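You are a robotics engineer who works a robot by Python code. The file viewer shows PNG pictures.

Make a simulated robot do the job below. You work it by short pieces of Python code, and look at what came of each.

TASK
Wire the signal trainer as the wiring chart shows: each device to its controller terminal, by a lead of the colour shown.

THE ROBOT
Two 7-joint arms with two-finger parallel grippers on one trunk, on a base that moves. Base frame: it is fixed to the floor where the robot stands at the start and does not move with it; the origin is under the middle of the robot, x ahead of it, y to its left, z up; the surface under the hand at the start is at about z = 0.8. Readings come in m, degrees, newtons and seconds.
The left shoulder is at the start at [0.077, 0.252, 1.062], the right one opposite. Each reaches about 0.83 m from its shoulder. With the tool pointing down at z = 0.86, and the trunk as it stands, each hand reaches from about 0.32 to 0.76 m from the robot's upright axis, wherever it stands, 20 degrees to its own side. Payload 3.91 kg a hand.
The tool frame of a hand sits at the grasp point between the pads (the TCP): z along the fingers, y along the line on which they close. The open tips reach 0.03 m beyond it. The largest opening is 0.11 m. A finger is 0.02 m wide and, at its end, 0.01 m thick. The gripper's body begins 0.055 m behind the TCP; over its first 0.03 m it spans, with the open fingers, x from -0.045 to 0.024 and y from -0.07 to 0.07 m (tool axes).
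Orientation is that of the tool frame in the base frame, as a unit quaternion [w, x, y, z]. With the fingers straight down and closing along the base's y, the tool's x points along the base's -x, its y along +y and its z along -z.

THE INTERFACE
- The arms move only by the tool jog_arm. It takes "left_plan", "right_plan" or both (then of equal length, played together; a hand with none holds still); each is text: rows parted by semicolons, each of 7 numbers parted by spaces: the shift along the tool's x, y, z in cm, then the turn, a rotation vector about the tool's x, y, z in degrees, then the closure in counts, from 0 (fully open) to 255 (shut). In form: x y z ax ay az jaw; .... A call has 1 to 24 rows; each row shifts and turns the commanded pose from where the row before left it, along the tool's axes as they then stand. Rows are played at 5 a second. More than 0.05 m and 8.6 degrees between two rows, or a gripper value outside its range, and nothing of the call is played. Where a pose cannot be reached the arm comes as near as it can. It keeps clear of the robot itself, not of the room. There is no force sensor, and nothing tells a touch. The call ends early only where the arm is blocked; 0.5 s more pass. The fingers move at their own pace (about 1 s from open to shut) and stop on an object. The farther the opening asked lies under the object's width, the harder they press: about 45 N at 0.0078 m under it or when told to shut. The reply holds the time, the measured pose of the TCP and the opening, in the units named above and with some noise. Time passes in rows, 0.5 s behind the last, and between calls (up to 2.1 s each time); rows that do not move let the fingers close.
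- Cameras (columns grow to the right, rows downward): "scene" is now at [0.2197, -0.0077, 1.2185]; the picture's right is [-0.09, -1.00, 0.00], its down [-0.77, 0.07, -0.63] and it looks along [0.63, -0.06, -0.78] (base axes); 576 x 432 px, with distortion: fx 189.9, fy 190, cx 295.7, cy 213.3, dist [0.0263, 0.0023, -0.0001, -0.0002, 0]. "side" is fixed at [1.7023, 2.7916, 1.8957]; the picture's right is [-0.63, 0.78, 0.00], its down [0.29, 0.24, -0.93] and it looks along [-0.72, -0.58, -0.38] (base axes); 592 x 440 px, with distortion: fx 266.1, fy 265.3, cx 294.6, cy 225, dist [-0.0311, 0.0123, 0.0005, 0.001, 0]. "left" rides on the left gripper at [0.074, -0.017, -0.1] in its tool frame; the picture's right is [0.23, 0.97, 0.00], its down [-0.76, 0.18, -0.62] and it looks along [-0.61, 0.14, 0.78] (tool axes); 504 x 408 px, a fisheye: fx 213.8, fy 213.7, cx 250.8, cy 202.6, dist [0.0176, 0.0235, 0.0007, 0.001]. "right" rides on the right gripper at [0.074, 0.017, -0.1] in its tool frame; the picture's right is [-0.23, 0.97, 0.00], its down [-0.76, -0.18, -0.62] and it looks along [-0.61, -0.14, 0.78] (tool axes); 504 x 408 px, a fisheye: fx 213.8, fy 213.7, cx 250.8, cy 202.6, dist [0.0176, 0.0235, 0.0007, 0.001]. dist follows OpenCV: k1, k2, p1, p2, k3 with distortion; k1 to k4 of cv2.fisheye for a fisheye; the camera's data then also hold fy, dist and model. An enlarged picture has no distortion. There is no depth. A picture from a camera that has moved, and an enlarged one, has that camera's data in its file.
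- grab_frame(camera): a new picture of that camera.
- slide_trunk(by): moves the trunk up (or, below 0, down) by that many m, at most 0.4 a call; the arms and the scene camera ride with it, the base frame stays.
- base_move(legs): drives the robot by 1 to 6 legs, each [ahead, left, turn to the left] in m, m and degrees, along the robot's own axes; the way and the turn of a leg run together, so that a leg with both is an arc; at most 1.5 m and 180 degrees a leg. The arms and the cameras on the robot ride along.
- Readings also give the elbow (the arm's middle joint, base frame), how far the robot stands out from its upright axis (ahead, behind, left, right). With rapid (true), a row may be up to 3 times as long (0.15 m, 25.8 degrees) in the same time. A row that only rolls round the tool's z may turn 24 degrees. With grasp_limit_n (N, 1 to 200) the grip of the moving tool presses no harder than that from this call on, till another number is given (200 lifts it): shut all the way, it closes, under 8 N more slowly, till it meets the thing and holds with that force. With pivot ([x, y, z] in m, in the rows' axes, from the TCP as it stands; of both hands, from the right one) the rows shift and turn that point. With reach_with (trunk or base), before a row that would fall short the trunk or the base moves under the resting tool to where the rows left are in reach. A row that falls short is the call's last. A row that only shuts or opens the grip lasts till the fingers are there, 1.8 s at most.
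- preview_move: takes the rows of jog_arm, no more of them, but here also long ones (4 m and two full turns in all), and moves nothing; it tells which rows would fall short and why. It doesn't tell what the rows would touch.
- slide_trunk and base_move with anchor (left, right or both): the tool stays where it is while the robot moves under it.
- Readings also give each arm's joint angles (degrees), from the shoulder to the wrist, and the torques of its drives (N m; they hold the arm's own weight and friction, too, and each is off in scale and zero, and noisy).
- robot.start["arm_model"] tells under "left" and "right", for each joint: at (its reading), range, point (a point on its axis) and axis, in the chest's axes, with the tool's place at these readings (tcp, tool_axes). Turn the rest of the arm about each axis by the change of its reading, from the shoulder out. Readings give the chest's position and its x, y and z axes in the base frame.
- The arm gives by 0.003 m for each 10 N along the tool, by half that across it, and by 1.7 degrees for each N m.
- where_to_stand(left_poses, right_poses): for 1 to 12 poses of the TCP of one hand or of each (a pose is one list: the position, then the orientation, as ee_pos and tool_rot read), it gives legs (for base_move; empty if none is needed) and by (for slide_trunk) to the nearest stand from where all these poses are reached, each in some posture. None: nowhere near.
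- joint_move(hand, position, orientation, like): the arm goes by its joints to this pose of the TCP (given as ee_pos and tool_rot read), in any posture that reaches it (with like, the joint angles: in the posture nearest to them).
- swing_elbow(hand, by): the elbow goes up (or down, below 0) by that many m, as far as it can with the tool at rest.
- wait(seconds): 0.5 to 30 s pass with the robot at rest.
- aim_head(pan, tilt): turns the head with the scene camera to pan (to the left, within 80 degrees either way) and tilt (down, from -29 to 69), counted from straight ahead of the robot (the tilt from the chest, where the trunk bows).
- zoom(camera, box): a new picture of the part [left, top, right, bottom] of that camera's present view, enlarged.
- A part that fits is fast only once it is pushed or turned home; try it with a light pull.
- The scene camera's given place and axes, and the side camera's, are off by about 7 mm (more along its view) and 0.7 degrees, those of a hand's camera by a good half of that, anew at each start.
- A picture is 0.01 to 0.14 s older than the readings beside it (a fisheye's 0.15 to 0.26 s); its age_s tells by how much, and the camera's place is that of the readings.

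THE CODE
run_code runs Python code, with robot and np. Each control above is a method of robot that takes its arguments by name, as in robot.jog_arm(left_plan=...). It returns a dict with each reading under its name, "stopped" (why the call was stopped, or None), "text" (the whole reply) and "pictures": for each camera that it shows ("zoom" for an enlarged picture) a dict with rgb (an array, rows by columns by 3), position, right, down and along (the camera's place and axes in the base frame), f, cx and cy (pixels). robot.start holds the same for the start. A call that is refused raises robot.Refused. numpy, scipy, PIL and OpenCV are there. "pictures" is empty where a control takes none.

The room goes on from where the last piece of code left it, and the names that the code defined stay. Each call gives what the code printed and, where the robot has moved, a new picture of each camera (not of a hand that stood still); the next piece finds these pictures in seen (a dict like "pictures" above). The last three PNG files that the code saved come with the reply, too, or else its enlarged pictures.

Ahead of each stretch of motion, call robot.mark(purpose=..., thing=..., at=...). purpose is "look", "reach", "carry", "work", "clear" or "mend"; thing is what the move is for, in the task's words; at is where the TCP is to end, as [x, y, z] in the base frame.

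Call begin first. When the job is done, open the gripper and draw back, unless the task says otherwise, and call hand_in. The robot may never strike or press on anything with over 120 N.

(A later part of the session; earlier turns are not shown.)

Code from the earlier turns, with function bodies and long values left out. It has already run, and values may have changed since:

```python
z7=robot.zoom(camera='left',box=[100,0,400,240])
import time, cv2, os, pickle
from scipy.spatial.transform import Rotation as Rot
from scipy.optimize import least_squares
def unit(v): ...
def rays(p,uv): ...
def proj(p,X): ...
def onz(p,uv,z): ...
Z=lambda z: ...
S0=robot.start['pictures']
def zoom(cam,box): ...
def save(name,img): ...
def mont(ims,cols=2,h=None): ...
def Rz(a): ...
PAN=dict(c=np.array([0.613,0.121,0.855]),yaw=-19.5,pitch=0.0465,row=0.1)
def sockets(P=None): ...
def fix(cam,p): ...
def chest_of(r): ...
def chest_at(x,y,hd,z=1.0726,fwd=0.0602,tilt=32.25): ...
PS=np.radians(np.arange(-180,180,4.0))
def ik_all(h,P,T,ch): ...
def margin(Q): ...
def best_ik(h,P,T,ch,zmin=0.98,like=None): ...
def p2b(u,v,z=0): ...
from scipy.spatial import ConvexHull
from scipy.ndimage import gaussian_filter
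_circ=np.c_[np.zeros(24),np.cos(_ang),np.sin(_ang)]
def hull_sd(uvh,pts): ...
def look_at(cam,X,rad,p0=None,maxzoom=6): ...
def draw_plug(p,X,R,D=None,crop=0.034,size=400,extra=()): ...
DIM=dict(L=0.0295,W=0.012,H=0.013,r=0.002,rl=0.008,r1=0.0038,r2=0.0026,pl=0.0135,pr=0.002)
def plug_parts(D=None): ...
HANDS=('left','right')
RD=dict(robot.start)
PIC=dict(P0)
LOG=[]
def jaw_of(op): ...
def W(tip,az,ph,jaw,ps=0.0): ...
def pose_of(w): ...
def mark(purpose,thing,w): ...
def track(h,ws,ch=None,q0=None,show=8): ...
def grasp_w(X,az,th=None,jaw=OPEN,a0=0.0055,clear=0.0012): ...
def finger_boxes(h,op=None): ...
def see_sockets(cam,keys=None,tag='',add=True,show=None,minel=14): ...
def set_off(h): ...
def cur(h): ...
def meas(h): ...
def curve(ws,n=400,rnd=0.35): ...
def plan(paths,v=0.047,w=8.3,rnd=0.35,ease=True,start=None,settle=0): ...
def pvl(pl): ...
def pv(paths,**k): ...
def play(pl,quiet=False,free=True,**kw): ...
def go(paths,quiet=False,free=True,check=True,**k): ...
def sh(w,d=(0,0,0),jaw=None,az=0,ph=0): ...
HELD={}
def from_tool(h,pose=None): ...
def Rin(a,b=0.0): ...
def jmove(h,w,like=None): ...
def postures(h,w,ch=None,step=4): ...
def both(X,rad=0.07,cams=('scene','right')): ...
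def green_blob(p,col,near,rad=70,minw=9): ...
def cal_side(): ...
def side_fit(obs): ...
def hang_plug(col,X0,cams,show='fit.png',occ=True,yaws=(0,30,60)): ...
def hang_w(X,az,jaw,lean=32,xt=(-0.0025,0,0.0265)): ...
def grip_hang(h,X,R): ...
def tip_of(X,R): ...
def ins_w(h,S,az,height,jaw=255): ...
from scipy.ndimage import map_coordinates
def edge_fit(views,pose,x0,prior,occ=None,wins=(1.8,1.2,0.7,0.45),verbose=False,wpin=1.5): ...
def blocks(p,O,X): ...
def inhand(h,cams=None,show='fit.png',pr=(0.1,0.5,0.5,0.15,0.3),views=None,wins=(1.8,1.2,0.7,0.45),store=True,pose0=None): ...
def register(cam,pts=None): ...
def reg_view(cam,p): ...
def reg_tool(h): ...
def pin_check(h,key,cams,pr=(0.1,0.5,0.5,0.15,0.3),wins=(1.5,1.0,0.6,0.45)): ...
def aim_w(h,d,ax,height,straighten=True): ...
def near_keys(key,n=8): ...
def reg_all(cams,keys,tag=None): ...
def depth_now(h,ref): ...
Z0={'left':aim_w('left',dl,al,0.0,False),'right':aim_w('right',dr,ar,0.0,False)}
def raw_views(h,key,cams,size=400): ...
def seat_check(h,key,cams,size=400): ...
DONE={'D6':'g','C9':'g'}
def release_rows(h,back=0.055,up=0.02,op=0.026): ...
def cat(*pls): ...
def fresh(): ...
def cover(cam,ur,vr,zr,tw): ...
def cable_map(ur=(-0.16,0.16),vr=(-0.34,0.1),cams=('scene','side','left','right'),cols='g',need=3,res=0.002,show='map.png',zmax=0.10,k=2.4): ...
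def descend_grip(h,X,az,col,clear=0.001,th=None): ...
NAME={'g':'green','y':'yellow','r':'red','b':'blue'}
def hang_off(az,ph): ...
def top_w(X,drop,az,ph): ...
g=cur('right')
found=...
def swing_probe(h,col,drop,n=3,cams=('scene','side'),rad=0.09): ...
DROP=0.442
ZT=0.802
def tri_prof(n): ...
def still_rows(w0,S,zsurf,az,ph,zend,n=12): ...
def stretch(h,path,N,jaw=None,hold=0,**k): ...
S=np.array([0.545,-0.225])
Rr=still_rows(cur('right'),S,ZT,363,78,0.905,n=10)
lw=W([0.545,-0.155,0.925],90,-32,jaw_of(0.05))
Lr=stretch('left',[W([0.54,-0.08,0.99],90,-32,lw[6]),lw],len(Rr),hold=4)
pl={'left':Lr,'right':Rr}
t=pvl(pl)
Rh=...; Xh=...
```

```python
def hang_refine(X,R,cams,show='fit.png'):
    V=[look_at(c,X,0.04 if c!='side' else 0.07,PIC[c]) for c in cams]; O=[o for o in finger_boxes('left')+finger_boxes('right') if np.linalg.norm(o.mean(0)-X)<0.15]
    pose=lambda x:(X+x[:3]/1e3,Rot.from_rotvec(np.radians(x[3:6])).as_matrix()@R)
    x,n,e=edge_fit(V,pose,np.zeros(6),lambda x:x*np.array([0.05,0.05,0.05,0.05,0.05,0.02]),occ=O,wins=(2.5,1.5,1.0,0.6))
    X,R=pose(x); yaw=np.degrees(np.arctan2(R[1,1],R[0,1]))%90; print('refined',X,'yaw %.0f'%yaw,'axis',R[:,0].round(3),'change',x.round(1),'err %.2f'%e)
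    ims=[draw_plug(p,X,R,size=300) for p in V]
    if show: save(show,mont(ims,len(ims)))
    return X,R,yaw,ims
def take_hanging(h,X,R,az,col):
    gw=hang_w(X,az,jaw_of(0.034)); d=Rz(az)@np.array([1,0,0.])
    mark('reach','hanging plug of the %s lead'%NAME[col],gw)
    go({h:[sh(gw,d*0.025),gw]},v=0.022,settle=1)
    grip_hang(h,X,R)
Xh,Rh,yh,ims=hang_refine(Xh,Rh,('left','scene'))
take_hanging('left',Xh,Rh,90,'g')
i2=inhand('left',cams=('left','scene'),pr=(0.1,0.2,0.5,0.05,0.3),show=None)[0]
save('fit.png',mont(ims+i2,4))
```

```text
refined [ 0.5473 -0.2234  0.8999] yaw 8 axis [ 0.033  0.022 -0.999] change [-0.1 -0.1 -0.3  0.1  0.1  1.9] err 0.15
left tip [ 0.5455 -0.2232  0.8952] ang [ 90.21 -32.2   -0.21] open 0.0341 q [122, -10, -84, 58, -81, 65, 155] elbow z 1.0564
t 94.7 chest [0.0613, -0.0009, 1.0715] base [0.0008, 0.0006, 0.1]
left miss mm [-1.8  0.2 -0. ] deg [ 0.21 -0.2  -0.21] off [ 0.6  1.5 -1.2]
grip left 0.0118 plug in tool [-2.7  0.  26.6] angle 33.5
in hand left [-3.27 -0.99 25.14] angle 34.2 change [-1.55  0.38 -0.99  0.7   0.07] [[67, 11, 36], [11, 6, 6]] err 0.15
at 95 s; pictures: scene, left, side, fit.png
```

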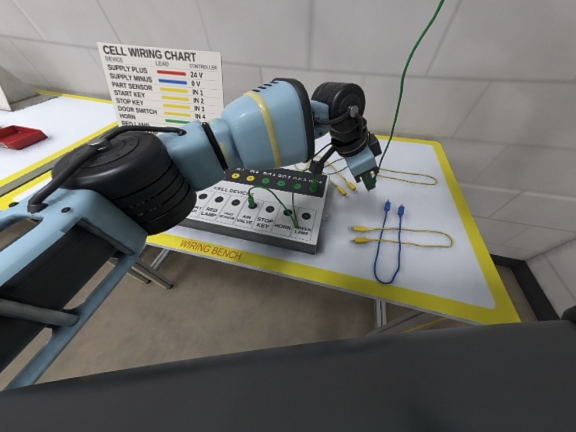

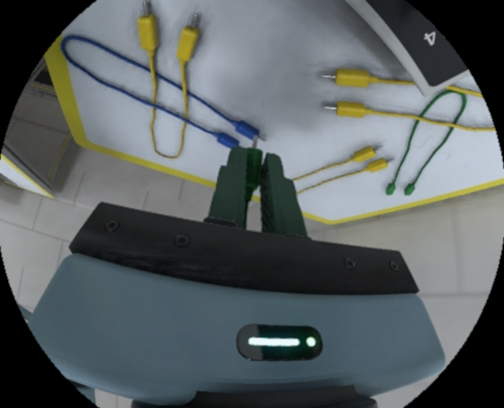

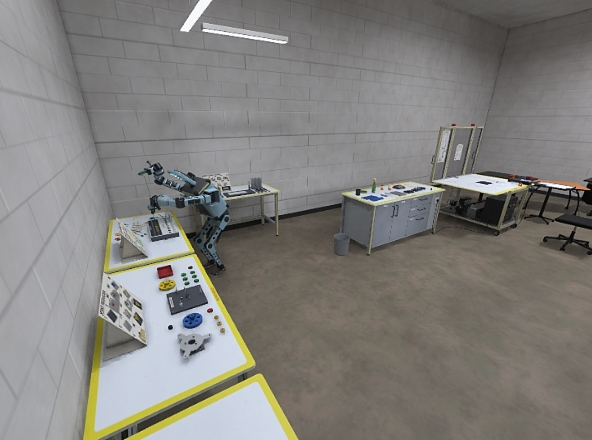

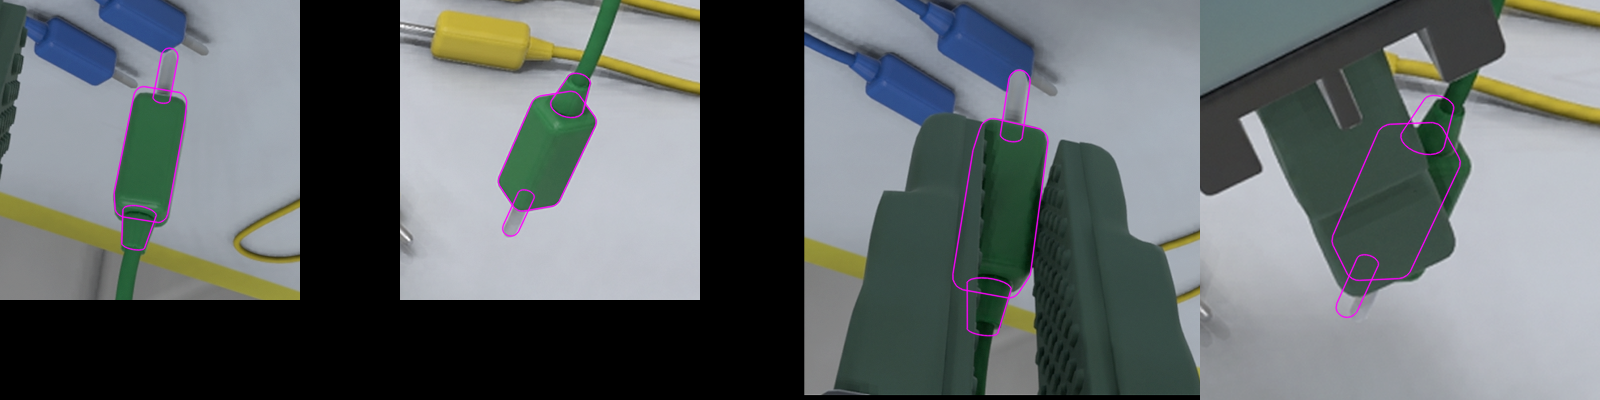

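```python
for h,P,T,Pe,Te in LOG[-12:]:
    if h=='left': print(h,P,'ee-cam',((Pe-P)*1e3).round(1),np.degrees(Rot.from_matrix(Te@T.T).as_rotvec()).round(2))
HELD['left']=(np.array([-0.0034,0,0.0258]),Rin(33.5)); inhand('left',pr=(0.1,0.6,2,0.15,0.5))
K=sockets()
for azl in (60,75,88):
    wl=ins_w('left',K['C8'],azl,0.012); print(azl,best_ik('left',*pose_of(wl),chest_of(RD),like=np.array(RD['left_joint angles'])))
wl=ins_w('left',K['C8'],70,0.012); wr=ins_w('right',K['D9'],228,0.012)
l0=cur('left')
LP=[W([0.60,-0.20,0.965],88,-32,255),W([0.645,-0.09,0.975],78,-33,255),sh(wl,[0.008,0.003,0.045]),wl]
RP=[W([0.62,-0.25,1.22],345,55,255),W([0.57,-0.25,1.06],285,5,255),sh(wr,[-0.012,-0.02,0.05]),wr]
pl=plan({'left':LP,'right':RP}); print(len(pl['left']),pvl(pl)); track('left',pl['left'],show=4); track('right',pl['right'],show=4)
```

```text
left [0.5273 0.1419 1.004 ] ee-cam [ 1.5  1.  -1.1] [ 0.13 -0.03  0.08]
left [0.5273 0.142  1.004 ] ee-cam [ 1.5  1.  -1.1] [ 0.13 -0.03  0.08]
left [0.5273 0.1419 1.004 ] ee-cam [ 1.5  1.1 -1.2] [ 0.13 -0.04  0.08]
left [ 0.5453 -0.1383  0.9508] ee-cam [ 0.   1.2 -2.4] [ 0.03 -0.05 -0.03]
left [ 0.5454 -0.2069  0.921 ] ee-cam [1.3 0.5 0.2] [-0.   -0.21  0.08]
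left [ 0.5454 -0.207   0.9211] ee-cam [1.2 0.4 0.2] [-0.04 -0.14 -0.01]
in hand left [-4.07 -0.6  27.26] angle 33.6 change [ 0.84 -1.37 -0.6   0.08  0.26] [[69, 11, 37]] err 0.20
60 (np.float64(24.28413638689355), array([121.6663,   1.2841, -85.4596,  40.0899, -60.7579,  86.9719,  98.4227]), array([0.4118, 0.2288, 1.0591]))
75 (np.float64(32.28538473227317), array([117.0174,   9.2854, -77.0373,  57.673 , -72.6356,  79.1214, 121.0887]), array([0.4107, 0.2761, 1.0364]))
88 (np.float64(33.28683461148), array([118.7275,  14.5086, -81.9318,  68.8162, -74.6025,  69.0858, 138.7132]), array([0.4076, 0.3059, 1.044 ]))
23 left hand would fall short: row 4, 5 (row 4: the arm would meet the robot's body; short by 0.007 m and 0.0 degrees; another posture of the arm reaches the last pose; with reach_with the robot looks for a place from which the rows are in reach)
    ([122, -10, -83, 56, -80, 66, 154], [0.4, 0.16, 1.06], 13, 3)
    ([129, -13, -80, 35, -71, 77, 134], [0.39, 0.15, 1.1], 9, 4)
    ([131, -10, -86, 29, -60, 82, 120], [0.4, 0.17, 1.11], 13, 4)
    ([132, -3, -94, 33, -50, 82, 112], [0.4, 0.2, 1.11], 19, 4)
    ([132, 5, -101, 47, -44, 77, 108], [0.41, 0.25, 1.11], 27, 3)
    ([129, 7, -103, 53, -45, 72, 107], [0.41, 0.26, 1.09], 29, 3)
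    ([153, 43, -69, 101, 58, -84, -127], [0.3, -0.46, 1.2], 17, 5)
    ([155, 35, -86, 91, 72, -105, -105], [0.32, -0.42, 1.22], 9, 9)
    ([159, 30, -103, 78, 101, -106, -78], [0.33, -0.39, 1.24], 8, 8)
    ([152, 38, -102, 89, 116, -92, -37], [0.33, -0.43, 1.19], 18, 12)
    ([148, 43, -106, 121, 95, -57, 26], [0.32, -0.46, 1.17], 22, 22)
    ([140, 38, -107, 123, 77, -53, 43], [0.35, -0.44, 1.14], 21, 6)
at 95 s; pictures: scene, side, fit.png
```

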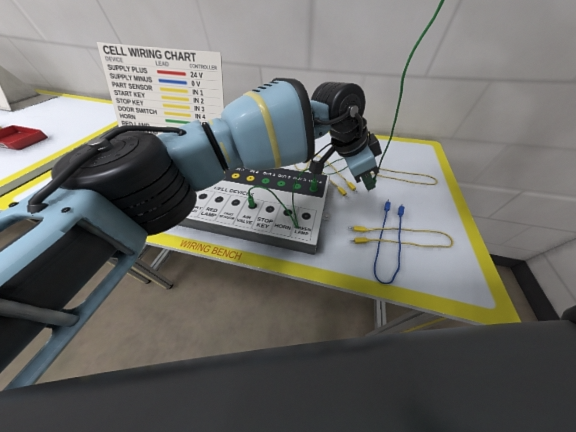

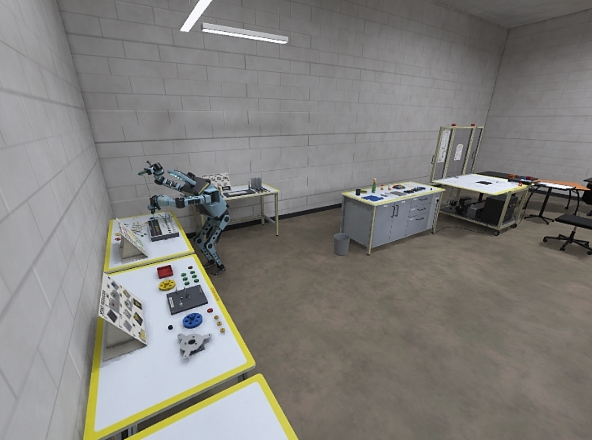

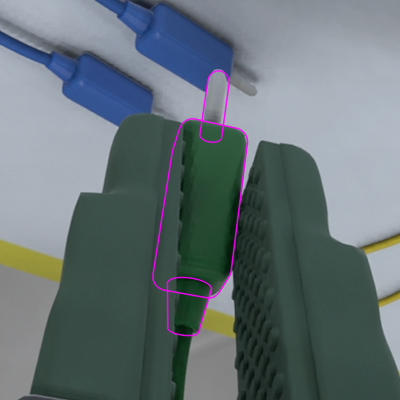

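```python
HELD['left']=(np.array([-0.0036,0,0.0262]),Rin(33.5))
wl=ins_w('left',K['C8'],68,0.008); wr=ins_w('right',K['D9'],228,0.008)
LP=[W([0.555,-0.19,0.975],88,-32,255),W([0.62,-0.06,0.985],78,-33,255),sh(wl,[0.008,0.003,0.05]),wl]
RP=[W([0.62,-0.26,1.22],345,55,255),W([0.57,-0.26,1.06],285,5,255),sh(wr,[-0.008,-0.025,0.05]),wr]
mark('carry','green lead to OUT 3 and GREEN LAMP',wr)
go({'left':LP,'right':RP},settle=2)
def hover_check(jobs,tag=None,extra=None,pr=(0.1,0.3,0.5,0.1,0.3)):
    """jobs: {hand: (socket, cameras)}"""
    cams=sorted({c for k,cs in jobs.values() for c in cs}); ks=[k for k,_ in jobs.values()]
    keys={c:(near_keys(jobs[c][0],10) if c in jobs else sorted(set(sum([near_keys(k,6) for k in ks],[])))) for c in cams}
    for c in cams: keys[c]=[k for k in keys[c] if k not in DONE]
    reg_all([c for c in cams if c!='side'],keys,tag); out={}; ims=[]
    for h,(k,cs) in jobs.items():
        d,ax,im=pin_check(h,k,cs,pr=pr); out[h]=(d,ax); ims+=[cv2.resize(i,(330,330),interpolation=cv2.INTER_AREA) for i in im]
    save('fit.png',mont(ims,min(len(ims),6))); return out
HV=hover_check({'left':('C8',('left','scene')),'right':('D9',('right','scene'))},tag='GDins')
z=zoom('scene',[235,140,355,238]); save('panel.png',z['rgb'])
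```

```text
left tip [ 0.6079 -0.0469  0.882 ] ang [ 68.16 -33.7    0.03] open 0.0118 q [117, 6, -77, 50, -71, 84, 111] elbow z 1.038
right tip [ 0.499  -0.0593  0.8839] ang [227.7  -31.06   0.01] open 0.0117 q [132, 40, -99, 123, 75, -59, 41] elbow z 1.1037
t 101.2 chest [0.0601, 0.0005, 1.074] base [0.0008, 0.0006, 0.1]
left miss mm [-0.7 -0.7  0.6] deg [ 0.16 -0.2   0.03] off [ 1.3  2.2 -1.8]
right miss mm [1.3 0.1 3.2] deg [-0.3  -0.15 -0.26] off [-1.9 -0.5 -2.6]
left sees 5 sockets, mean offset mm [-1.68 -0.86] spread [0.1  0.07]
left registered: shift [1.53 0.85 0.15] turn [ 0.04 -0.04  0.03]
right sees 3 sockets, mean offset mm [1.63 1.08] spread [0.23 0.09]
right registered: shift [-1.15 -0.95  0.02] turn [-0.    0.07  0.03]
scene sees 5 sockets, mean offset mm [ 0.03 -0.03] spread [0.03 0.05]
scene registered: shift [-0.11 -0.05  0.01] turn [-0.   -0.01  0.02]
in hand left [-3.71 -1.   26.27] angle 33.5 change [-0.   -0.13 -1.    0.04  0.56] [[72, 11, 31], [35, 7, 25]] err 0.09
left C8 pin - socket mm [-0.27  0.5   8.68] axis [-0.01   0.002 -1.   ]
in hand right [-5.7  -0.14 28.07] angle 31.6 change [ 1.2  -2.01 -0.38  0.73 -0.5 ] [[71, 12, 38], [26, 3, 0]] err 0.14
right D9 pin - socket mm [1.32 0.35 9.86] axis [-0.014 -0.002 -1.   ]
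at 102 s; pictures: scene, right, left, side, fit.png, panel.png
```

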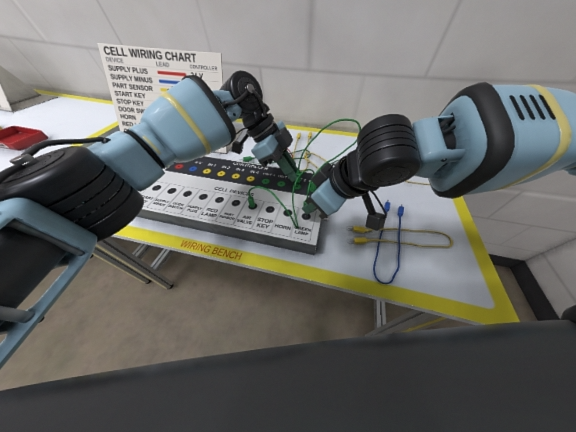

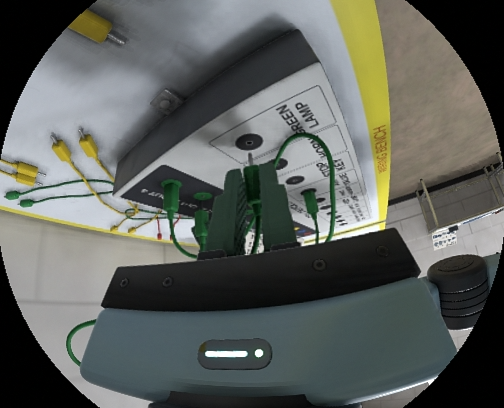

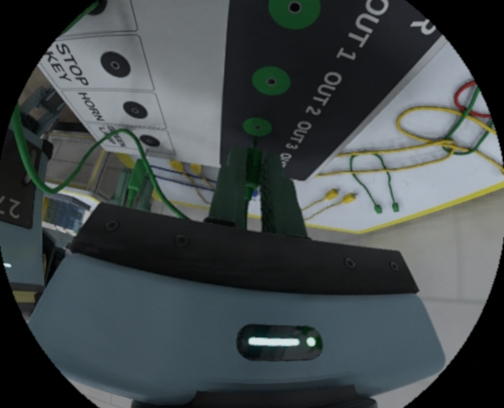

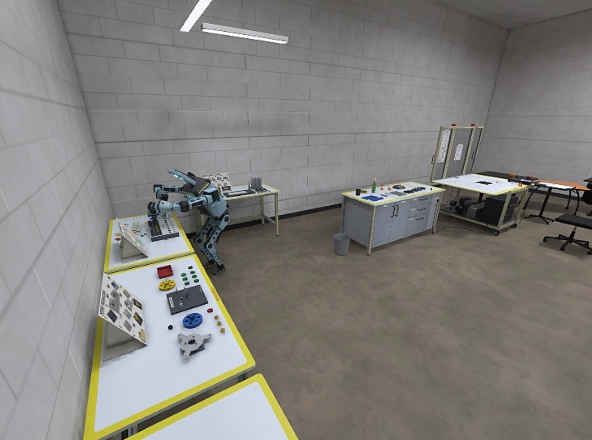

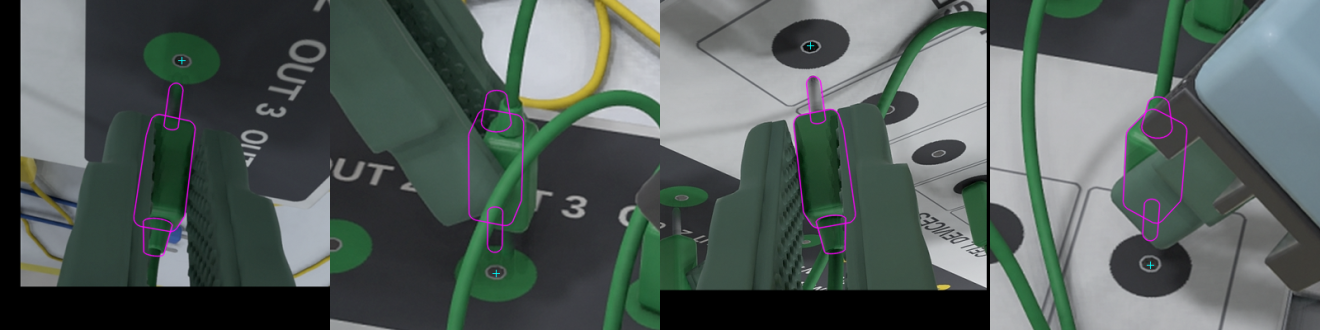

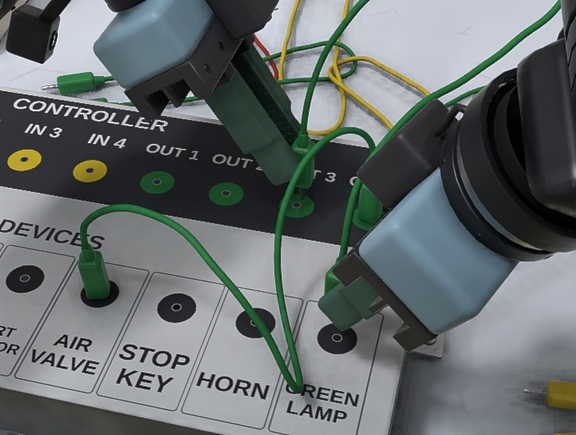

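```python
def edge_energy(views,X,R,occ):
    parts=plug_parts(); D=DIM; tot=[]
    cable=np.vstack([_circ*0.0021+[-D['L']/2-D['rl']+0.0003,0,0],_circ*0.003+[-D['L']/2-D['rl']-0.02,0,0]])
    for p in views:
        dc=X-p['position']; k=1e3*(dc@p['along'])/p['f']*np.sqrt(unit(dc)@p['along'])
        if 'G' not in p: p['G']=np.stack([gaussian_filter(255*(p['rgb'][...,c]/255.)**0.7,max(1.0,0.15/k)) for c in range(3)],-1)
        UV=[proj(p,X+q@R.T) for q in parts]; vals=[]
        for i,uv in enumerate(UV):
            hv=uv[ConvexHull(uv).vertices]; hv=np.vstack([hv,hv[:1]]); L=np.r_[0,np.cumsum(np.linalg.norm(np.diff(hv,axis=0),axis=1))]
            s=np.arange(0,L[-1],0.5/k); at=lambda s:np.c_[np.interp(s%L[-1],L,hv[:,0]),np.interp(s%L[-1],L,hv[:,1])]
            pt=at(s); tg=at(s+0.3/k)-at(s-0.3/k); nr=np.c_[tg[:,1],-tg[:,0]]; nr/=np.linalg.norm(nr,axis=1)[:,None]+1e-9; ok=np.ones(len(pt),bool)
            for j in range(3):
                if j!=i: ok&=hull_sd(UV[j],pt)*k>0.7
            ok&=hull_sd(proj(p,X+cable@R.T),pt)*k>0.4
            for O in occ:
                if blocks(p,O,X): ok&=hull_sd(proj(p,O),pt)*k>0.6
            g=lambda q:np.stack([map_coordinates(p['G'][...,c],[q[:,1],q[:,0]],order=1,mode='nearest') for c in range(3)],-1)
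            if ok.any(): vals+=list(np.minimum(1,np.linalg.norm(g(pt[ok]+nr[ok]*0.35/k)-g(pt[ok]-nr[ok]*0.35/k),axis=1)/35))
        tot.append((np.sum(vals)+0.3*10)/(len(vals)+10))
    return tot
YC={'left':0.0,'right':0.0}
def pin_check(h,key,cams,pr=(0.1,0.3,0.5,0.1,0.3),wins=(1.5,1.0,0.6,0.45),starts=(-3,0,3,6),quiet=False):
    pose0=reg_tool(h); P,T=pose0; X0,R0=from_tool(h,pose0); V=[reg_view(c,look_at(c,X0+[0,0,-0.006],0.04 if c!='side' else 0.06,PIC[c])) for c in cams]
    base=HELD[h]; ray=T.T@unit(X0-V[0]['position']); occ=finger_boxes(h); res=[]
    a0=np.degrees(np.arctan2(base[1][0,0],base[1][2,0])); nrm=Rin(a0)[:,2]; ax=Rin(a0)[:,0]
    for s in starts:
        x0=base[0]+ray*s/1e3
        pose=lambda x:(P+T@(x0+(ax*x[0]+nrm*x[1]+np.array([0,x[2],0]))/1e3),T@Rin(a0+x[3],x[4]))
        x,n,e=edge_fit(V,pose,np.zeros(5),lambda x:np.r_[x[:2]*0.1,(x0[1]*1e3+x[2]-YC[h])*1.0,x[3]*pr[3],x[4]*pr[4]],occ=occ,wins=wins)
        X,R=pose(x); en=edge_energy(V,X,R,occ); y=(T.T@(X-P))[1]*1e3; res.append((sum(en)-0.15*(y-YC[h])**2,X,R,en,a0+x[3],s))
    res.sort(key=lambda r:-r[0])
    for sc,X,R,en,a,s in res[:1 if quiet else 4]: print('   start',s,'score %.2f'%sc,np.round(en,2),'in tool',(T.T@(X-P)*1e3).round(2),'angle %.1f'%a)
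    sc,X,R,en,a,s=res[0]; HELD[h]=(T.T@(X-P),T.T@R); S=sockets()[key]; d=tip_of(X,R)-S
    print(h,key,'pin - socket mm',(d*1e3).round(2),'axis',R[:,0].round(3))
    return d,R[:,0],[draw_plug(p,X,R,size=400,crop=0.04,extra=[S]) for p in V]
dl,al,i1=pin_check('left','C8',('left','scene','right')); dr,ar,i2=pin_check('right','D9',('right','scene','left'))
save('fit.png',mont(i1+i2,3))
```

```text
start 6 score 2.12 [0.69 0.65 0.78] in tool [-5.65 -0.23 30.32] angle 33.4
   start 3 score 2.12 [0.69 0.65 0.78] in tool [-5.66 -0.23 30.31] angle 33.4
   start 0 score 1.09 [0.67 0.37 0.23] in tool [-3.41 -1.09 25.7 ] angle 33.0
   start -3 score 0.94 [0.63 0.42 0.2 ] in tool [-2.54 -1.43 23.  ] angle 34.9
left C8 pin - socket mm [-1.13 -3.41  6.38] axis [-0.015  0.001 -1.   ]
   start 3 score 2.23 [0.81 0.7  0.72] in tool [-5.66  0.13 27.98] angle 31.4
   start 0 score 2.22 [0.81 0.7  0.72] in tool [-5.63  0.15 27.88] angle 31.7
   start -3 score 2.22 [0.81 0.7  0.72] in tool [-5.61  0.14 27.87] angle 31.7
   start 6 score 1.40 [0.82 0.19 0.42] in tool [-7.94 -0.5  32.15] angle 33.6
right D9 pin - socket mm [1.31 0.37 9.92] axis [-0.006 -0.005 -1.   ]
at 102 s; pictures: fit.png
```

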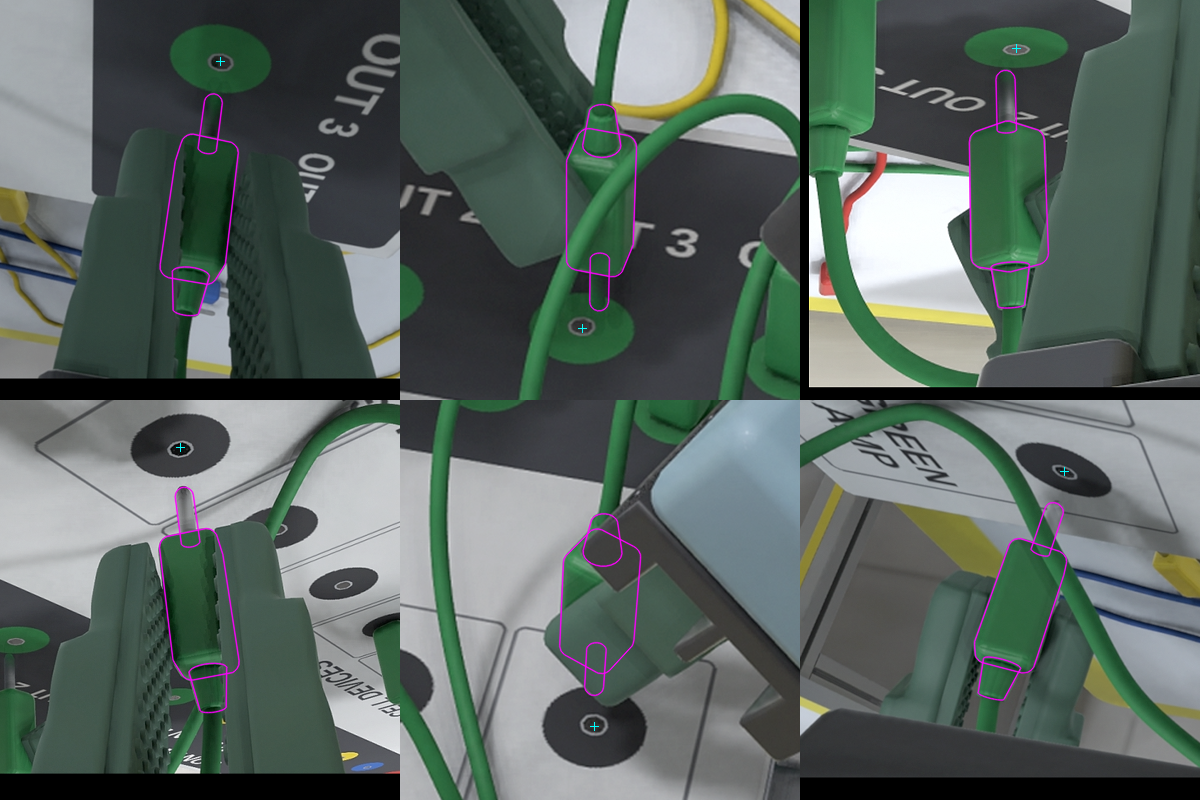

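```python
def reg_for(jobs,tag=None):
    cams=sorted({c for k,cs in jobs.values() for c in cs}); ks=[k for k,_ in jobs.values()]; K=sockets()
    for c in cams:
        if c=='side': continue
        free=[k for k in K if k not in DONE]; ref=[K[jobs[c][0]]] if c in jobs else [K[k] for k in ks]
        keys=sorted(free,key=lambda k:min(np.linalg.norm(K[k]-r) for r in ref))[:9]
        pts=see_sockets(c,keys=keys,tag=tag or '',add=bool(tag)); register(c,pts)
def hover_check(jobs,tag=None,starts=(-3,0,3,6),show='fit.png'):
    reg_for(jobs,tag); out={}; ims=[]
    for h,(k,cs) in jobs.items():
        d,ax,im=pin_check(h,k,cs,starts=starts,quiet=True); out[h]=(d,ax); ims+=[cv2.resize(i,(300,300),interpolation=cv2.INTER_AREA) for i in im]
    if show: save(show,mont(ims,min(len(ims),6)))
    return out
def plug_in(jobs,HV,col):
    hs=list(jobs); w={h:aim_w(h,*HV[h],0.002) for h in hs}
    mark('work','%s lead: plug in'%NAME[col],sh(w[hs[0]],[0,0,-0.0155]))
    go({h:[w[h]] for h in hs},v=0.007,settle=2,check=False,quiet=True)
    HV=hover_check(jobs,starts=(0,),show='hover.png')
    if any(np.hypot(*HV[h][0][:2])>0.0028 or HV[h][0][2]<0.0002 for h in hs): print('too far off; not entering'); return None
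    return enter(jobs,HV)
def enter(jobs,HV):
    global Z0
    hs=list(jobs); Z0={h:aim_w(h,*HV[h],0.0,False) for h in hs}
    play({h:np.array([sh(Z0[h],[0,0,z]) for z in (0.0012,-0.001,-0.0035,-0.006,-0.006)]) for h in hs},free=False,quiet=True)
    dp={h:round(depth_now(h,Z0[h]),2) for h in hs}; print('entered',dp,{h:((meas(h)[:2]-Z0[h][:2])*1e3).round(2) for h in hs})
    if min(dp.values())<2.2: print('a pin does not follow'); return None
    return home(jobs)
def home(jobs):
    hs=list(jobs)
    play({h:np.array([sh(Z0[h],[0,0,z]) for z in (-0.010,-0.014,-0.0175,-0.020,-0.021,-0.021,-0.021)]) for h in hs},free=False,quiet=True)
    print('pushed',{h:round(depth_now(h,Z0[h]),2) for h in hs}); reg_for(jobs); ims=[]
    for h,(k,cs) in jobs.items(): ims+=seat_check(h,k,cs,size=300)
    save('fit.png',mont(ims,min(6,len(ims)))); return True
jobs={'left':('C8',('left','scene','right')),'right':('D9',('right','scene','left'))}
plug_in(jobs,{'left':(dl,al),'right':(dr,ar)},'g')
```

```text
left sees 6 sockets, mean offset mm [-2.1  -1.87] spread [0.67 0.44]
left registered: shift [ 1.13  0.9  -0.7 ] turn [ 0.03 -0.12 -0.01]
right sees 4 sockets, mean offset mm [1.55 1.4 ] spread [0.35 0.86]
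right registered: shift [-0.48  0.05 -0.35] turn [-0.06  0.04 -0.04]
scene sees 7 sockets, mean offset mm [-0.06 -0.06] spread [0.04 0.05]
scene registered: shift [-0.12 -0.1   0.08] turn [-0.   -0.01  0.02]
   start 0 score 2.00 [0.7  0.62 0.7 ] in tool [-5.62 -0.28 30.29] angle 33.6
left C8 pin - socket mm [-0.28  0.4   0.94] axis [ 0.006  0.002 -1.   ]
   start 0 score 2.31 [0.78 0.72 0.8 ] in tool [-5.42  0.03 27.72] angle 30.2
right D9 pin - socket mm [ 0.05 -0.27  1.45] axis [ 0.011  0.009 -1.   ]
entered {'left': np.float64(4.04), 'right': np.float64(6.74)} {'left': array([ 1.3 , -0.56]), 'right': array([0.69, 0.65])}
pushed {'left': np.float64(14.3), 'right': np.float64(13.19)}
left sees 5 sockets, mean offset mm [-1.49 -1.52] spread [0.1  0.19]
left registered: shift [1.51 1.41 0.26] turn [ 0.06 -0.06 -0.05]
right sees 2 sockets, mean offset mm [2.63 1.47] spread [0.41 0.05]
right registered: shift [-1.01 -0.   -0.5 ] turn [-0.02  0.02  0.01]
scene sees 7 sockets, mean offset mm [-0.12 -0.07] spread [0.04 0.06]
scene registered: shift [-0.07 -0.11  0.1 ] turn [ 0.   -0.01  0.02]
left C8 front face - socket mm [0.01 0.05 0.07] change [ 0.14  0.14 -0.11  0.12 -0.11  0.06] err 0.09
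right D9 front face - socket mm [-0.08 -0.1   0.25] change [-0.02  0.23 -0.07 -0.64  0.52  0.52] err 0.12
at 105 s; pictures: scene, right, left, side, hover.png, fit.png
```

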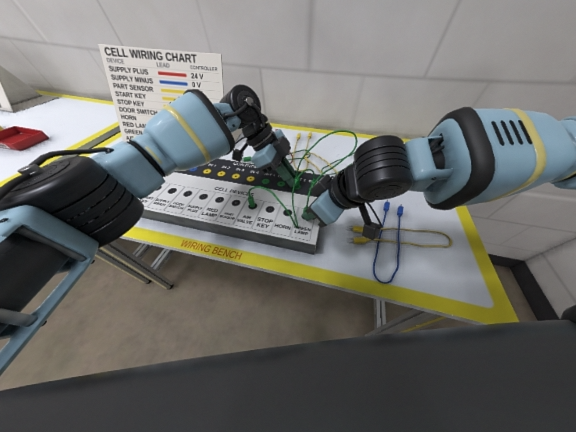

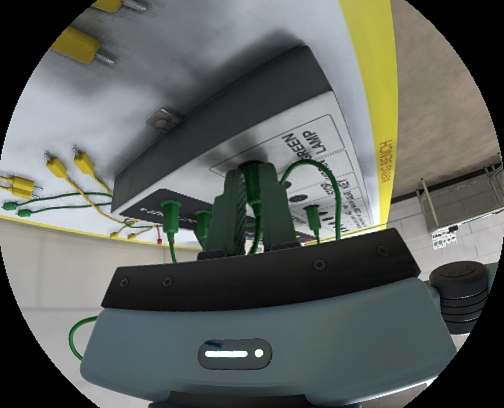

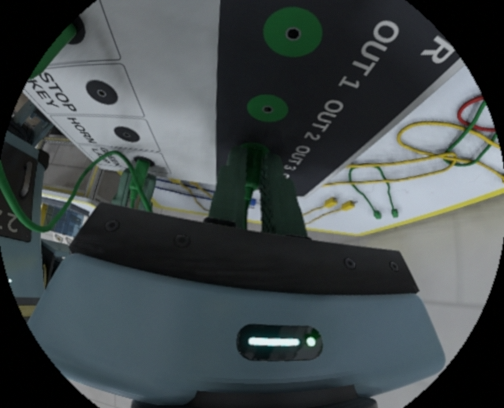

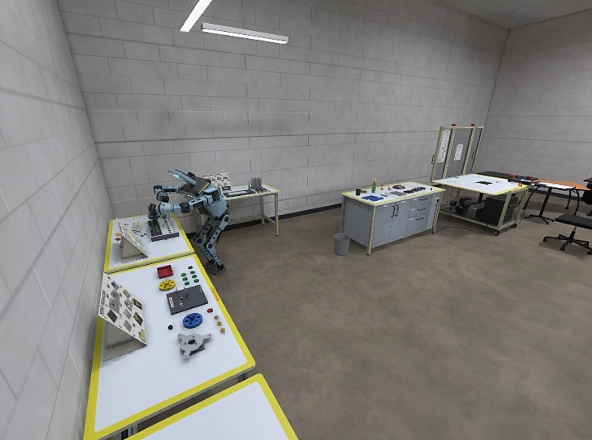

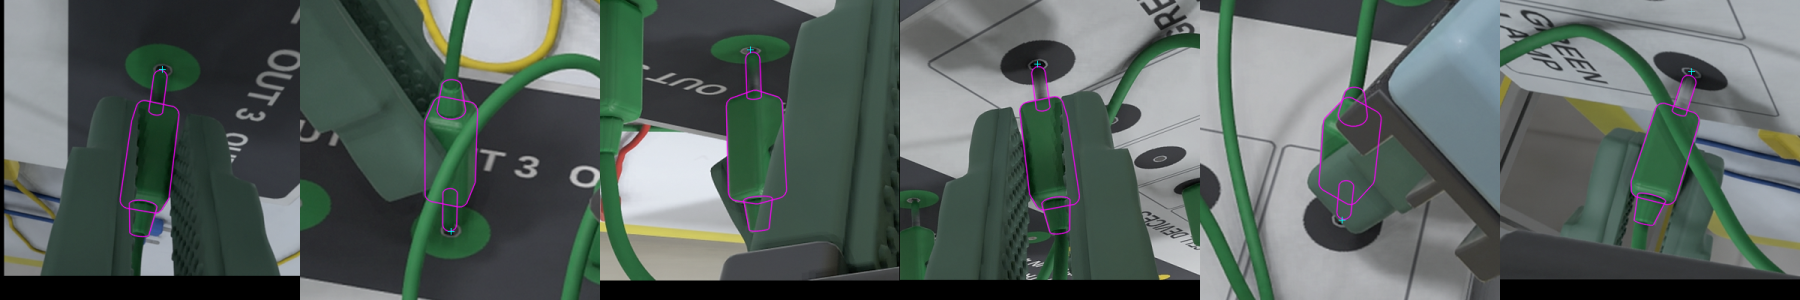

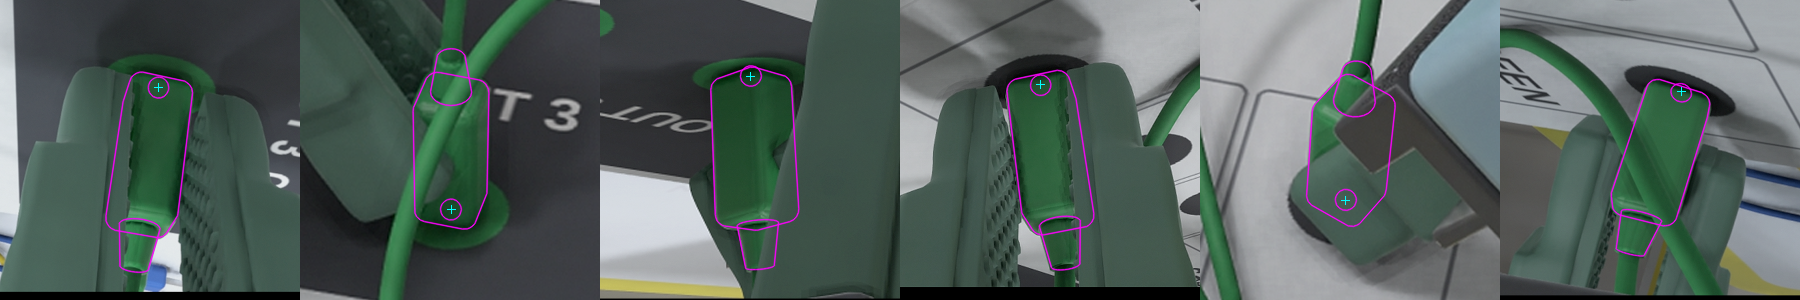

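```python
def let_go(hs,col,back=0.06,up=0.025,op=0.025,extra=None):
    rel={h:release_rows(h,back,up,op) for h in hs}; A={h:np.array(rel[h][0]) for h in hs}
    B=plan({h:[rel[h][1]]+([sh(rel[h][1],extra[h])] if extra else []) for h in hs},v=0.035,start={h:rel[h][0][-1] for h in hs},ease=False)
    mark('clear','%s lead'%NAME[col],B[hs[0]][-1]); pl=cat(A,B); t=pvl(pl)
    if 'every row' not in t: raise RuntimeError(t)
    play(pl)
DONE.update(C8='g',D9='g')
let_go(HANDS,'g',extra={'left':[-0.01,0.05,0.04],'right':[-0.02,-0.06,0.02]})
def overview(name='panel.png',sbox=[215,120,385,248]):
    a=zoom('scene',sbox); b=zoom('side',[128,196,198,248]); save(name,mont([a['rgb'],b['rgb']])); return fix('scene',a),fix('side',b)
OV=overview()
```

```text
left tip [0.6116 0.0373 0.9756] ang [ 68.26 -32.98  -0.72] open 0.0246 q [124, 16, -74, 56, -67, 93, 112] elbow z 1.0835
right tip [ 0.4546 -0.1432  0.9571] ang [227.76 -31.39  -0.01] open 0.025 q [139, 58, -93, 133, 89, -65, 31] elbow z 1.1228
t 107.7 chest [0.0583, -0.0013, 1.0772] base [0.0008, 0.0006, 0.1]
left miss mm [ 1.1  0.  -1.8] deg [0.09 0.42 0.14] off [0.3 2.1 0. ]
right miss mm [-1.2  0.2 -0.5] deg [-0.04 -0.36 -0.01] off [ 0.2  0.4 -2. ]
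at 108 s; pictures: scene, right, left, side, panel.png
```

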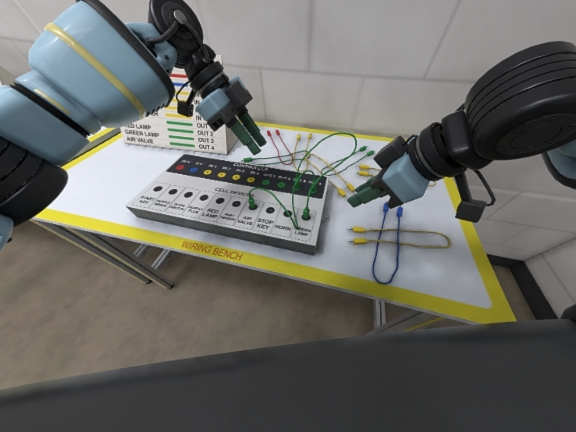

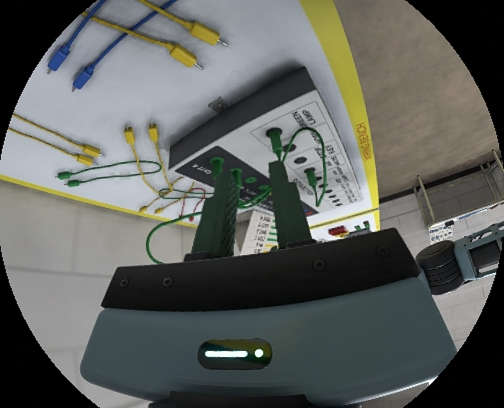

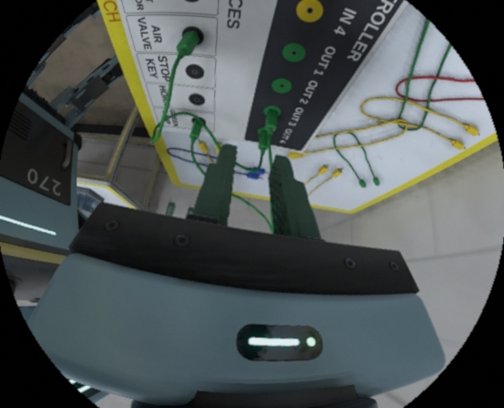

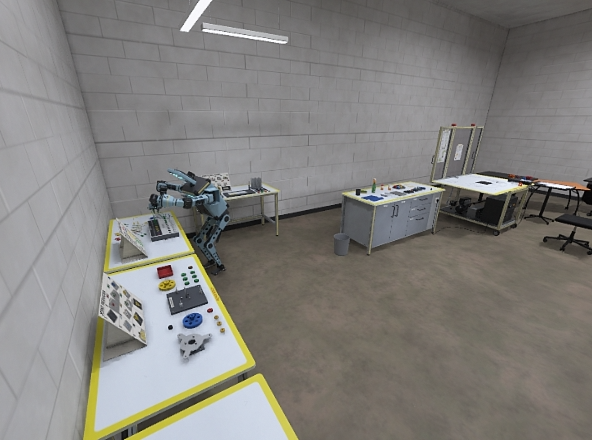

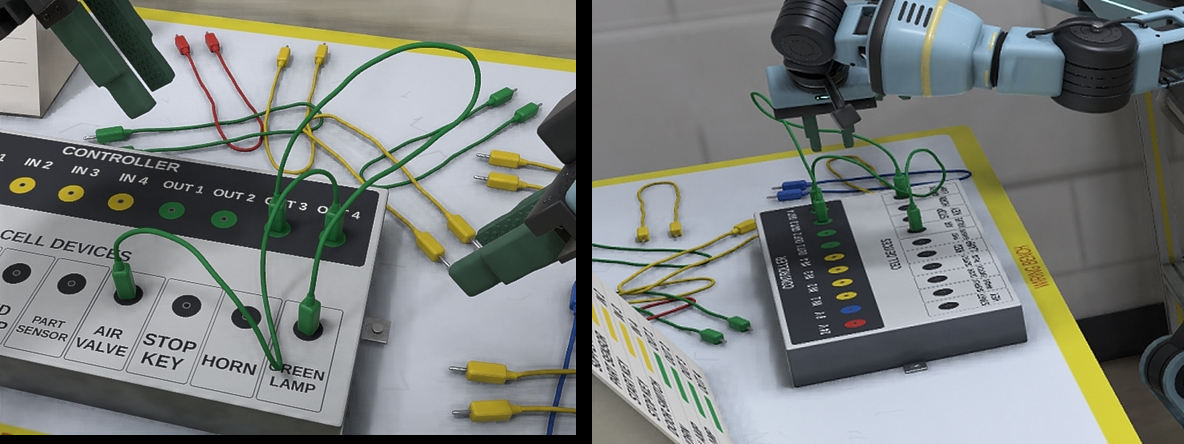

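```python
PS_keep=PS; PS=np.radians(np.arange(-180,180,10.0))
PL2={'GB':(0.824,0.113,97),'R':(1.0,0.015,10),'YA':(0.965,-0.115,-15),'YB':(0.635,-0.21,-160),'GC':(0.82,-0.35,-57),'YC':(0.704,-0.285,70),'B':(0.53,-0.335,-27),'YD':(0.445,-0.19,82)}
INS=[('C6','D8'),('D4','C7'),('C4','D7'),('C2','D5'),('D2','C5'),('D0','C3'),('C0','D3'),('C1','D1')]
def bm(h,w,ch):
    Q,E=ik_all(h,*pose_of(w),ch)
    if not len(Q): return -99
    sg=1 if h=='left' else -1; ec=(E-ch[0])@ch[1]; ok=(E[:,2]>0.97)&(ec[:,1]*sg>0.17)&(Q[:,1]<100)
    return int(min(margin(Q[ok]).max(),Q[0,3]-15)) if ok.any() else -98
K=sockets()
def stand_report(u,v,hd,**k):
    X=p2b(u,v); ch=chest_at(X[0],X[1],PAN['yaw']+hd,**k); s='u %.2f v %.2f hd %3d | '%(u,v,hd)
    for n,(x,y,a) in PL2.items():
        w=grasp_w(np.array([x,y,0.808]),a); s+='%s %3d/%3d '%(n,bm('left',w,ch),bm('right',w,ch))
    s+='| '
    for kl,kr in INS:
        s+='%3d/%3d '%(max(bm('left',W(K[kl]+[0,0,0.012],a,-31,0),ch) for a in(50,90)),max(bm('right',W(K[kr]+[0,0,0.012],a,-31,0),ch) for a in(225,270)))
    print(s)
t0=time.time()
for u in(-0.47,-0.42,-0.38):
    for v in(-0.3,-0.18,-0.06,0.06):
        for hd in(0,20): stand_report(u,v,hd)
print(time.time()-t0); PS=PS_keep
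```

```text
u -0.47 v -0.30 hd   0 | GB -99/-99 R -99/-99 YA  10/-99 YB -99/-99 GC -99/-99 YC -99/ 21 B -98/ 15 YD -98/ 29 |  39/ 32  30/ 22  40/ 24  40/-98  32/-98  42/-99  33/-98  40/-99 
u -0.47 v -0.30 hd  20 | GB -99/-99 R -99/-99 YA -99/-99 YB -99/-99 GC -99/ 30 YC -99/ 58 B -98/  0 YD -99/ 13 |  48/ 26  37/ 50  45/ 33  43/ 35  43/ 34  37/ 17  32/ 18  40/-98 
u -0.47 v -0.18 hd   0 | GB -99/-99 R -99/-99 YA -99/-99 YB -99/-99 GC -99/ 14 YC -99/ 12 B -98/ 11 YD -99/ 32 |  42/ 33  27/ 41  39/ 38  37/ 28  32/ 27  29/-98  40/-98  42/-98 
u -0.47 v -0.18 hd  20 | GB -99/-99 R -99/-99 YA -99/ 30 YB -99/ -2 GC -99/ 34 YC -99/ 50 B -99/ -1 YD -99/ 20 |  40/ 13  41/ 37  50/ 17  45/ 29  35/ 48  44/ 39  44/ 40  45/ 23 
u -0.47 v -0.06 hd   0 | GB -99/-99 R -99/-99 YA -99/-99 YB -99/-99 GC -99/ 30 YC -99/-99 B -99/ 16 YD -99/ 43 |  45/ 26  27/ 45  45/ 28  39/ 35  26/ 42  30/ 31  35/ 33  39/ 16 
u -0.47 v -0.06 hd  20 | GB -99/ 17 R -99/ 36 YA -99/ 49 YB -99/ 12 GC -99/ 41 YC -99/ 32 B -99/  7 YD -99/ 33 |  23/  8  39/ 30  36/  9  48/ 14  43/ 35  36/ 45  45/ 25  48/ 40 
u -0.47 v 0.06 hd   0 | GB -99/-99 R -99/-99 YA -99/ 12 YB -99/-99 GC -99/ 28 YC -99/-99 B -99/ 29 YD -99/ 29 |  32/ 27  35/ 40  42/ 26  44/ 26  28/ 45  26/ 45  39/ 32  43/ 37 
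u -0.47 v 0.06 hd  20 | GB -99/ 31 R -99/ 42 YA -99/ 56 YB -99/ 21 GC -99/ 52 YC -99/-99 B -99/ 24 YD -99/ 19 | -98/ 13  26/ 31  19/ 10  33/  8  35/ 30  43/ 33  45/ 12  39/ 22 
u -0.42 v -0.30 hd   0 | GB -99/-99 R  39/-99 YA  42/-99 YB -99/-99 GC  25/-98 YC -99/ 47 B -98/  7 YD -98/ 19 |  37/ 32  25/ 23  34/ 24  41/-98  30/-98  29/-98  40/-98  47/-99 
u -0.42 v -0.30 hd  20 | GB -99/-99 R -99/-99 YA -99/ 12 YB -99/ -8 GC -99/ 25 YC -99/ 55 B -98/ -7 YD -99/  4 |  42/ 18  36/ 42  48/ 25  41/ 34  38/ 35  37/ 17  37/ 17  40/-98 
u -0.42 v -0.18 hd   0 | GB -99/-99 R  30/-99 YA  25/-99 YB -99/-99 GC -99/ 34 YC -99/ 43 B -98/  2 YD -99/ 22 |  38/ 22  16/ 42  38/ 27  35/ 29  22/ 28  30/-98  37/-98  31/-98 
u -0.42 v -0.18 hd  20 | GB -99/ 19 R -99/ 32 YA -99/ 45 YB -99/  0 GC -99/ 26 YC -99/ 55 B -98/ -8 YD -99/ 11 |  41/  3  36/ 27  41/  8  46/ 21  39/ 38  34/ 40  42/ 37  46/ 22 
u -0.42 v -0.06 hd   0 | GB -99/-99 R -99/-99 YA -99/ 27 YB -99/ -7 GC -99/ 41 YC -99/ 25 B -99/  8 YD -99/ 34 |  44/ 15  16/ 39  38/ 17  38/ 25  15/ 46  20/ 32  35/ 33  38/ 17 
u -0.42 v -0.06 hd  20 | GB -99/ 44 R -99/ 53 YA -99/ 54 YB -99/  8 GC -99/ 34 YC -99/ 41 B -99/  1 YD -99/ 24 |  27/ -1  37/ 19  41/  0  41/  5  35/ 24  39/ 34  44/ 17  42/ 32 
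u -0.42 v 0.06 hd   0 | GB -99/-99 R -99/ 32 YA -99/ 43 YB -99/  8 GC -99/ 51 YC -99/-99 B -99/ 22 YD -99/ 31 |  33/ 17  25/ 37  46/ 15  40/ 16  17/ 38  15/ 44  37/ 22  38/ 33 
u -0.42 v 0.06 hd  20 | GB -99/ 45 R -99/ 46 YA -99/ 57 YB -99/ 18 GC -99/ 48 YC -99/ 14 B -99/ 19 YD -99/ 19 | -98/  4  28/ 20  23/  0  38/ -1  38/ 19  35/ 22  41/  3  41/ 13 
u -0.38 v -0.30 hd   0 | GB   4/-99 R  48/-99 YA  49/-99 YB  26/-99 GC  32/ 20 YC -99/ 57 B -98/  1 YD -98/ 12 |  30/ 31  17/ 23  29/ 24  33/-98  30/-98  22/-98  42/-98  41/-99 
u -0.38 v -0.30 hd  20 | GB -99/-99 R -99/-99 YA -98/ 26 YB -99/  0 GC -99/ 19 YC -99/ 44 B -98/-12 YD -98/ -1 |  40/ 12  34/ 35  39/ 20  43/ 32  31/ 35  38/ 18  38/ 16  42/-98 
u -0.38 v -0.18 hd   0 | GB   0/-99 R  39/-99 YA  32/-98 YB -99/-98 GC -98/ 30 YC -99/ 55 B -98/ -3 YD -99/ 15 |  28/ 15   8/ 40  29/ 20  35/ 28  14/ 28  26/-98  30/-98  29/-98 
u -0.38 v -0.18 hd  20 | GB -99/ 40 R -99/ 38 YA -99/ 49 YB -99/  3 GC -99/ 24 YC -99/ 51 B -98/-13 YD -99/  5 |  41/ -2  27/ 19  42/  2  37/ 15  32/ 30  32/ 40  43/ 32  41/ 21 
u -0.38 v -0.06 hd   0 | GB -99/ 12 R  19/ 22 YA -98/ 34 YB -99/  0 GC -99/ 37 YC -99/ 41 B -99/  2 YD -99/ 27 |  35/  7   8/ 30  29/  9  28/ 17   7/ 37  12/ 32  33/ 30  30/ 17 
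u -0.38 v -0.06 hd  20 | GB -99/ 55 R -99/ 58 YA -99/ 52 YB -99/  4 GC -99/ 31 YC -99/ 45 B -99/ -2 YD -99/ 21 |  30/ -8  28/ 11  37/ -8  42/  0  26/ 16  30/ 27  37/ 11  40/ 27 
u -0.38 v 0.06 hd   0 | GB -99/ 33 R -99/ 41 YA -99/ 50 YB -99/  3 GC -99/ 48 YC -99/-99 B -99/ 17 YD -99/ 36 |  33/  9  18/ 28  37/  7  30/  8   9/ 29   7/ 34  28/ 14  29/ 26 
u -0.38 v 0.06 hd  20 | GB -99/ 51 R -99/ 51 YA -99/ 46 YB -99/ 16 GC -99/ 44 YC -99/ 24 B -99/ 16 YD -99/ 19 | -98/ -2  26/ 12  26/ -6  34/ -8  29/ 10  26/ 14  42/ -3  40/  7 
1.6175885200500488
at 108 s; pictures: none, as the robot has not moved
```

```python
PS=np.radians(np.arange(-180,180,6.0)); out=[]
def stand_vals(u,v,hd,**k):
    X=p2b(u,v); ch=chest_at(X[0],X[1],PAN['yaw']+hd,**k)
    a=[bm('right',grasp_w(np.array([x,y,0.808]),az),ch) for n,(x,y,az) in PL2.items()]
    b=[max(bm('left',W(K[kl]+[0,0,0.012],q,-31,0),ch) for q in(60,90)) for kl,kr in INS]
    c=[max(bm('right',W(K[kr]+[0,0,0.012],q,-31,0),ch) for q in(220,245,270)) for kl,kr in INS]
    return a,b,c
for u in(-0.51,-0.49,-0.47,-0.45):
    for v in(-0.09,-0.06,-0.03,0.0,0.03):
        for hd in(10,15,20,25,30):
            a,b,c=stand_vals(u,v,hd); out.append((min(a+b+c),u,v,hd,a,b,c))
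out.sort(key=lambda o:-o[0]); print(list(PL2))
for o in out[:8]: print(o, p2b(o[1],o[2])[:2].round(3))
PS=PS_keep
```

```text
['GB', 'R', 'YA', 'YB', 'GC', 'YC', 'B', 'YD']
(8, -0.47, -0.03, 20, [23, 41, 52, 15, 44, 22, 11, 30], [18, 37, 32, 44, 43, 44, 49, 49], [8, 29, 8, 12, 33, 41, 21, 35]) [0.162 0.253]
(8, -0.45, -0.03, 15, [21, 40, 51, 12, 42, 27, 9, 32], [27, 35, 41, 45, 32, 35, 44, 43], [8, 29, 8, 13, 33, 42, 23, 37]) [0.181 0.246]
(8, -0.45, 0.0, 15, [26, 44, 54, 14, 45, 16, 13, 29], [22, 37, 37, 44, 33, 33, 43, 44], [9, 29, 8, 11, 32, 39, 19, 32]) [0.191 0.274]
(7, -0.47, -0.06, 20, [17, 36, 49, 13, 42, 32, 7, 32], [23, 41, 36, 48, 43, 41, 48, 48], [8, 30, 9, 14, 35, 45, 25, 40]) [0.153 0.224]
(6, -0.49, -0.09, 25, [9, 33, 47, 11, 40, 34, 6, 32], [18, 39, 30, 39, 42, 45, 46, 43], [9, 31, 10, 16, 37, 47, 28, 43]) [0.124 0.203]
(6, -0.47, 0.0, 20, [27, 44, 54, 17, 46, 6, 15, 27], [14, 34, 28, 41, 43, 44, 48, 46], [9, 29, 8, 10, 31, 38, 18, 30]) [0.172 0.281]
(6, -0.45, -0.06, 15, [14, 35, 48, 11, 40, 35, 6, 32], [32, 34, 44, 43, 33, 36, 46, 44], [8, 30, 9, 15, 36, 46, 27, 37]) [0.171 0.218]
(5, -0.47, -0.06, 25, [31, 46, 57, 18, 40, 34, 7, 31], [16, 35, 29, 40, 43, 41, 48, 44], [5, 26, 5, 10, 30, 39, 20, 34]) [0.153 0.224]
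at 108 s; pictures: none, as the robot has not moved
```

```python
q=fix('scene',S0['scene']); print('left feet',onz(q,[(170,287),(152,265)],0).round(2),'right',onz(q,[(378,330),(385,325)],0).round(2))
q=fix('left',Z(z7)); print('robot toes',onz(q,[(225,60),(295,87)],0).round(2))
a=zoom('scene',[40,205,240,355]); b=zoom('side',[150,190,260,290]); c=zoom('scene',[330,250,530,400])
save('legs.png',mont([a['rgb'],b['rgb'],c['rgb']],3)); print(RD['stands out'])
```

```text
left feet [[0.69 0.73 0.  ]
 [0.85 0.89 0.  ]] right [[ 0.34 -0.47  0.  ]
 [ 0.36 -0.52  0.  ]]
robot toes [[ 0.1  -0.11  0.  ]
 [ 0.1   0.12  0.  ]]
[0.712, 0.311, 0.394, 0.582]
at 108 s; pictures: legs.png
```

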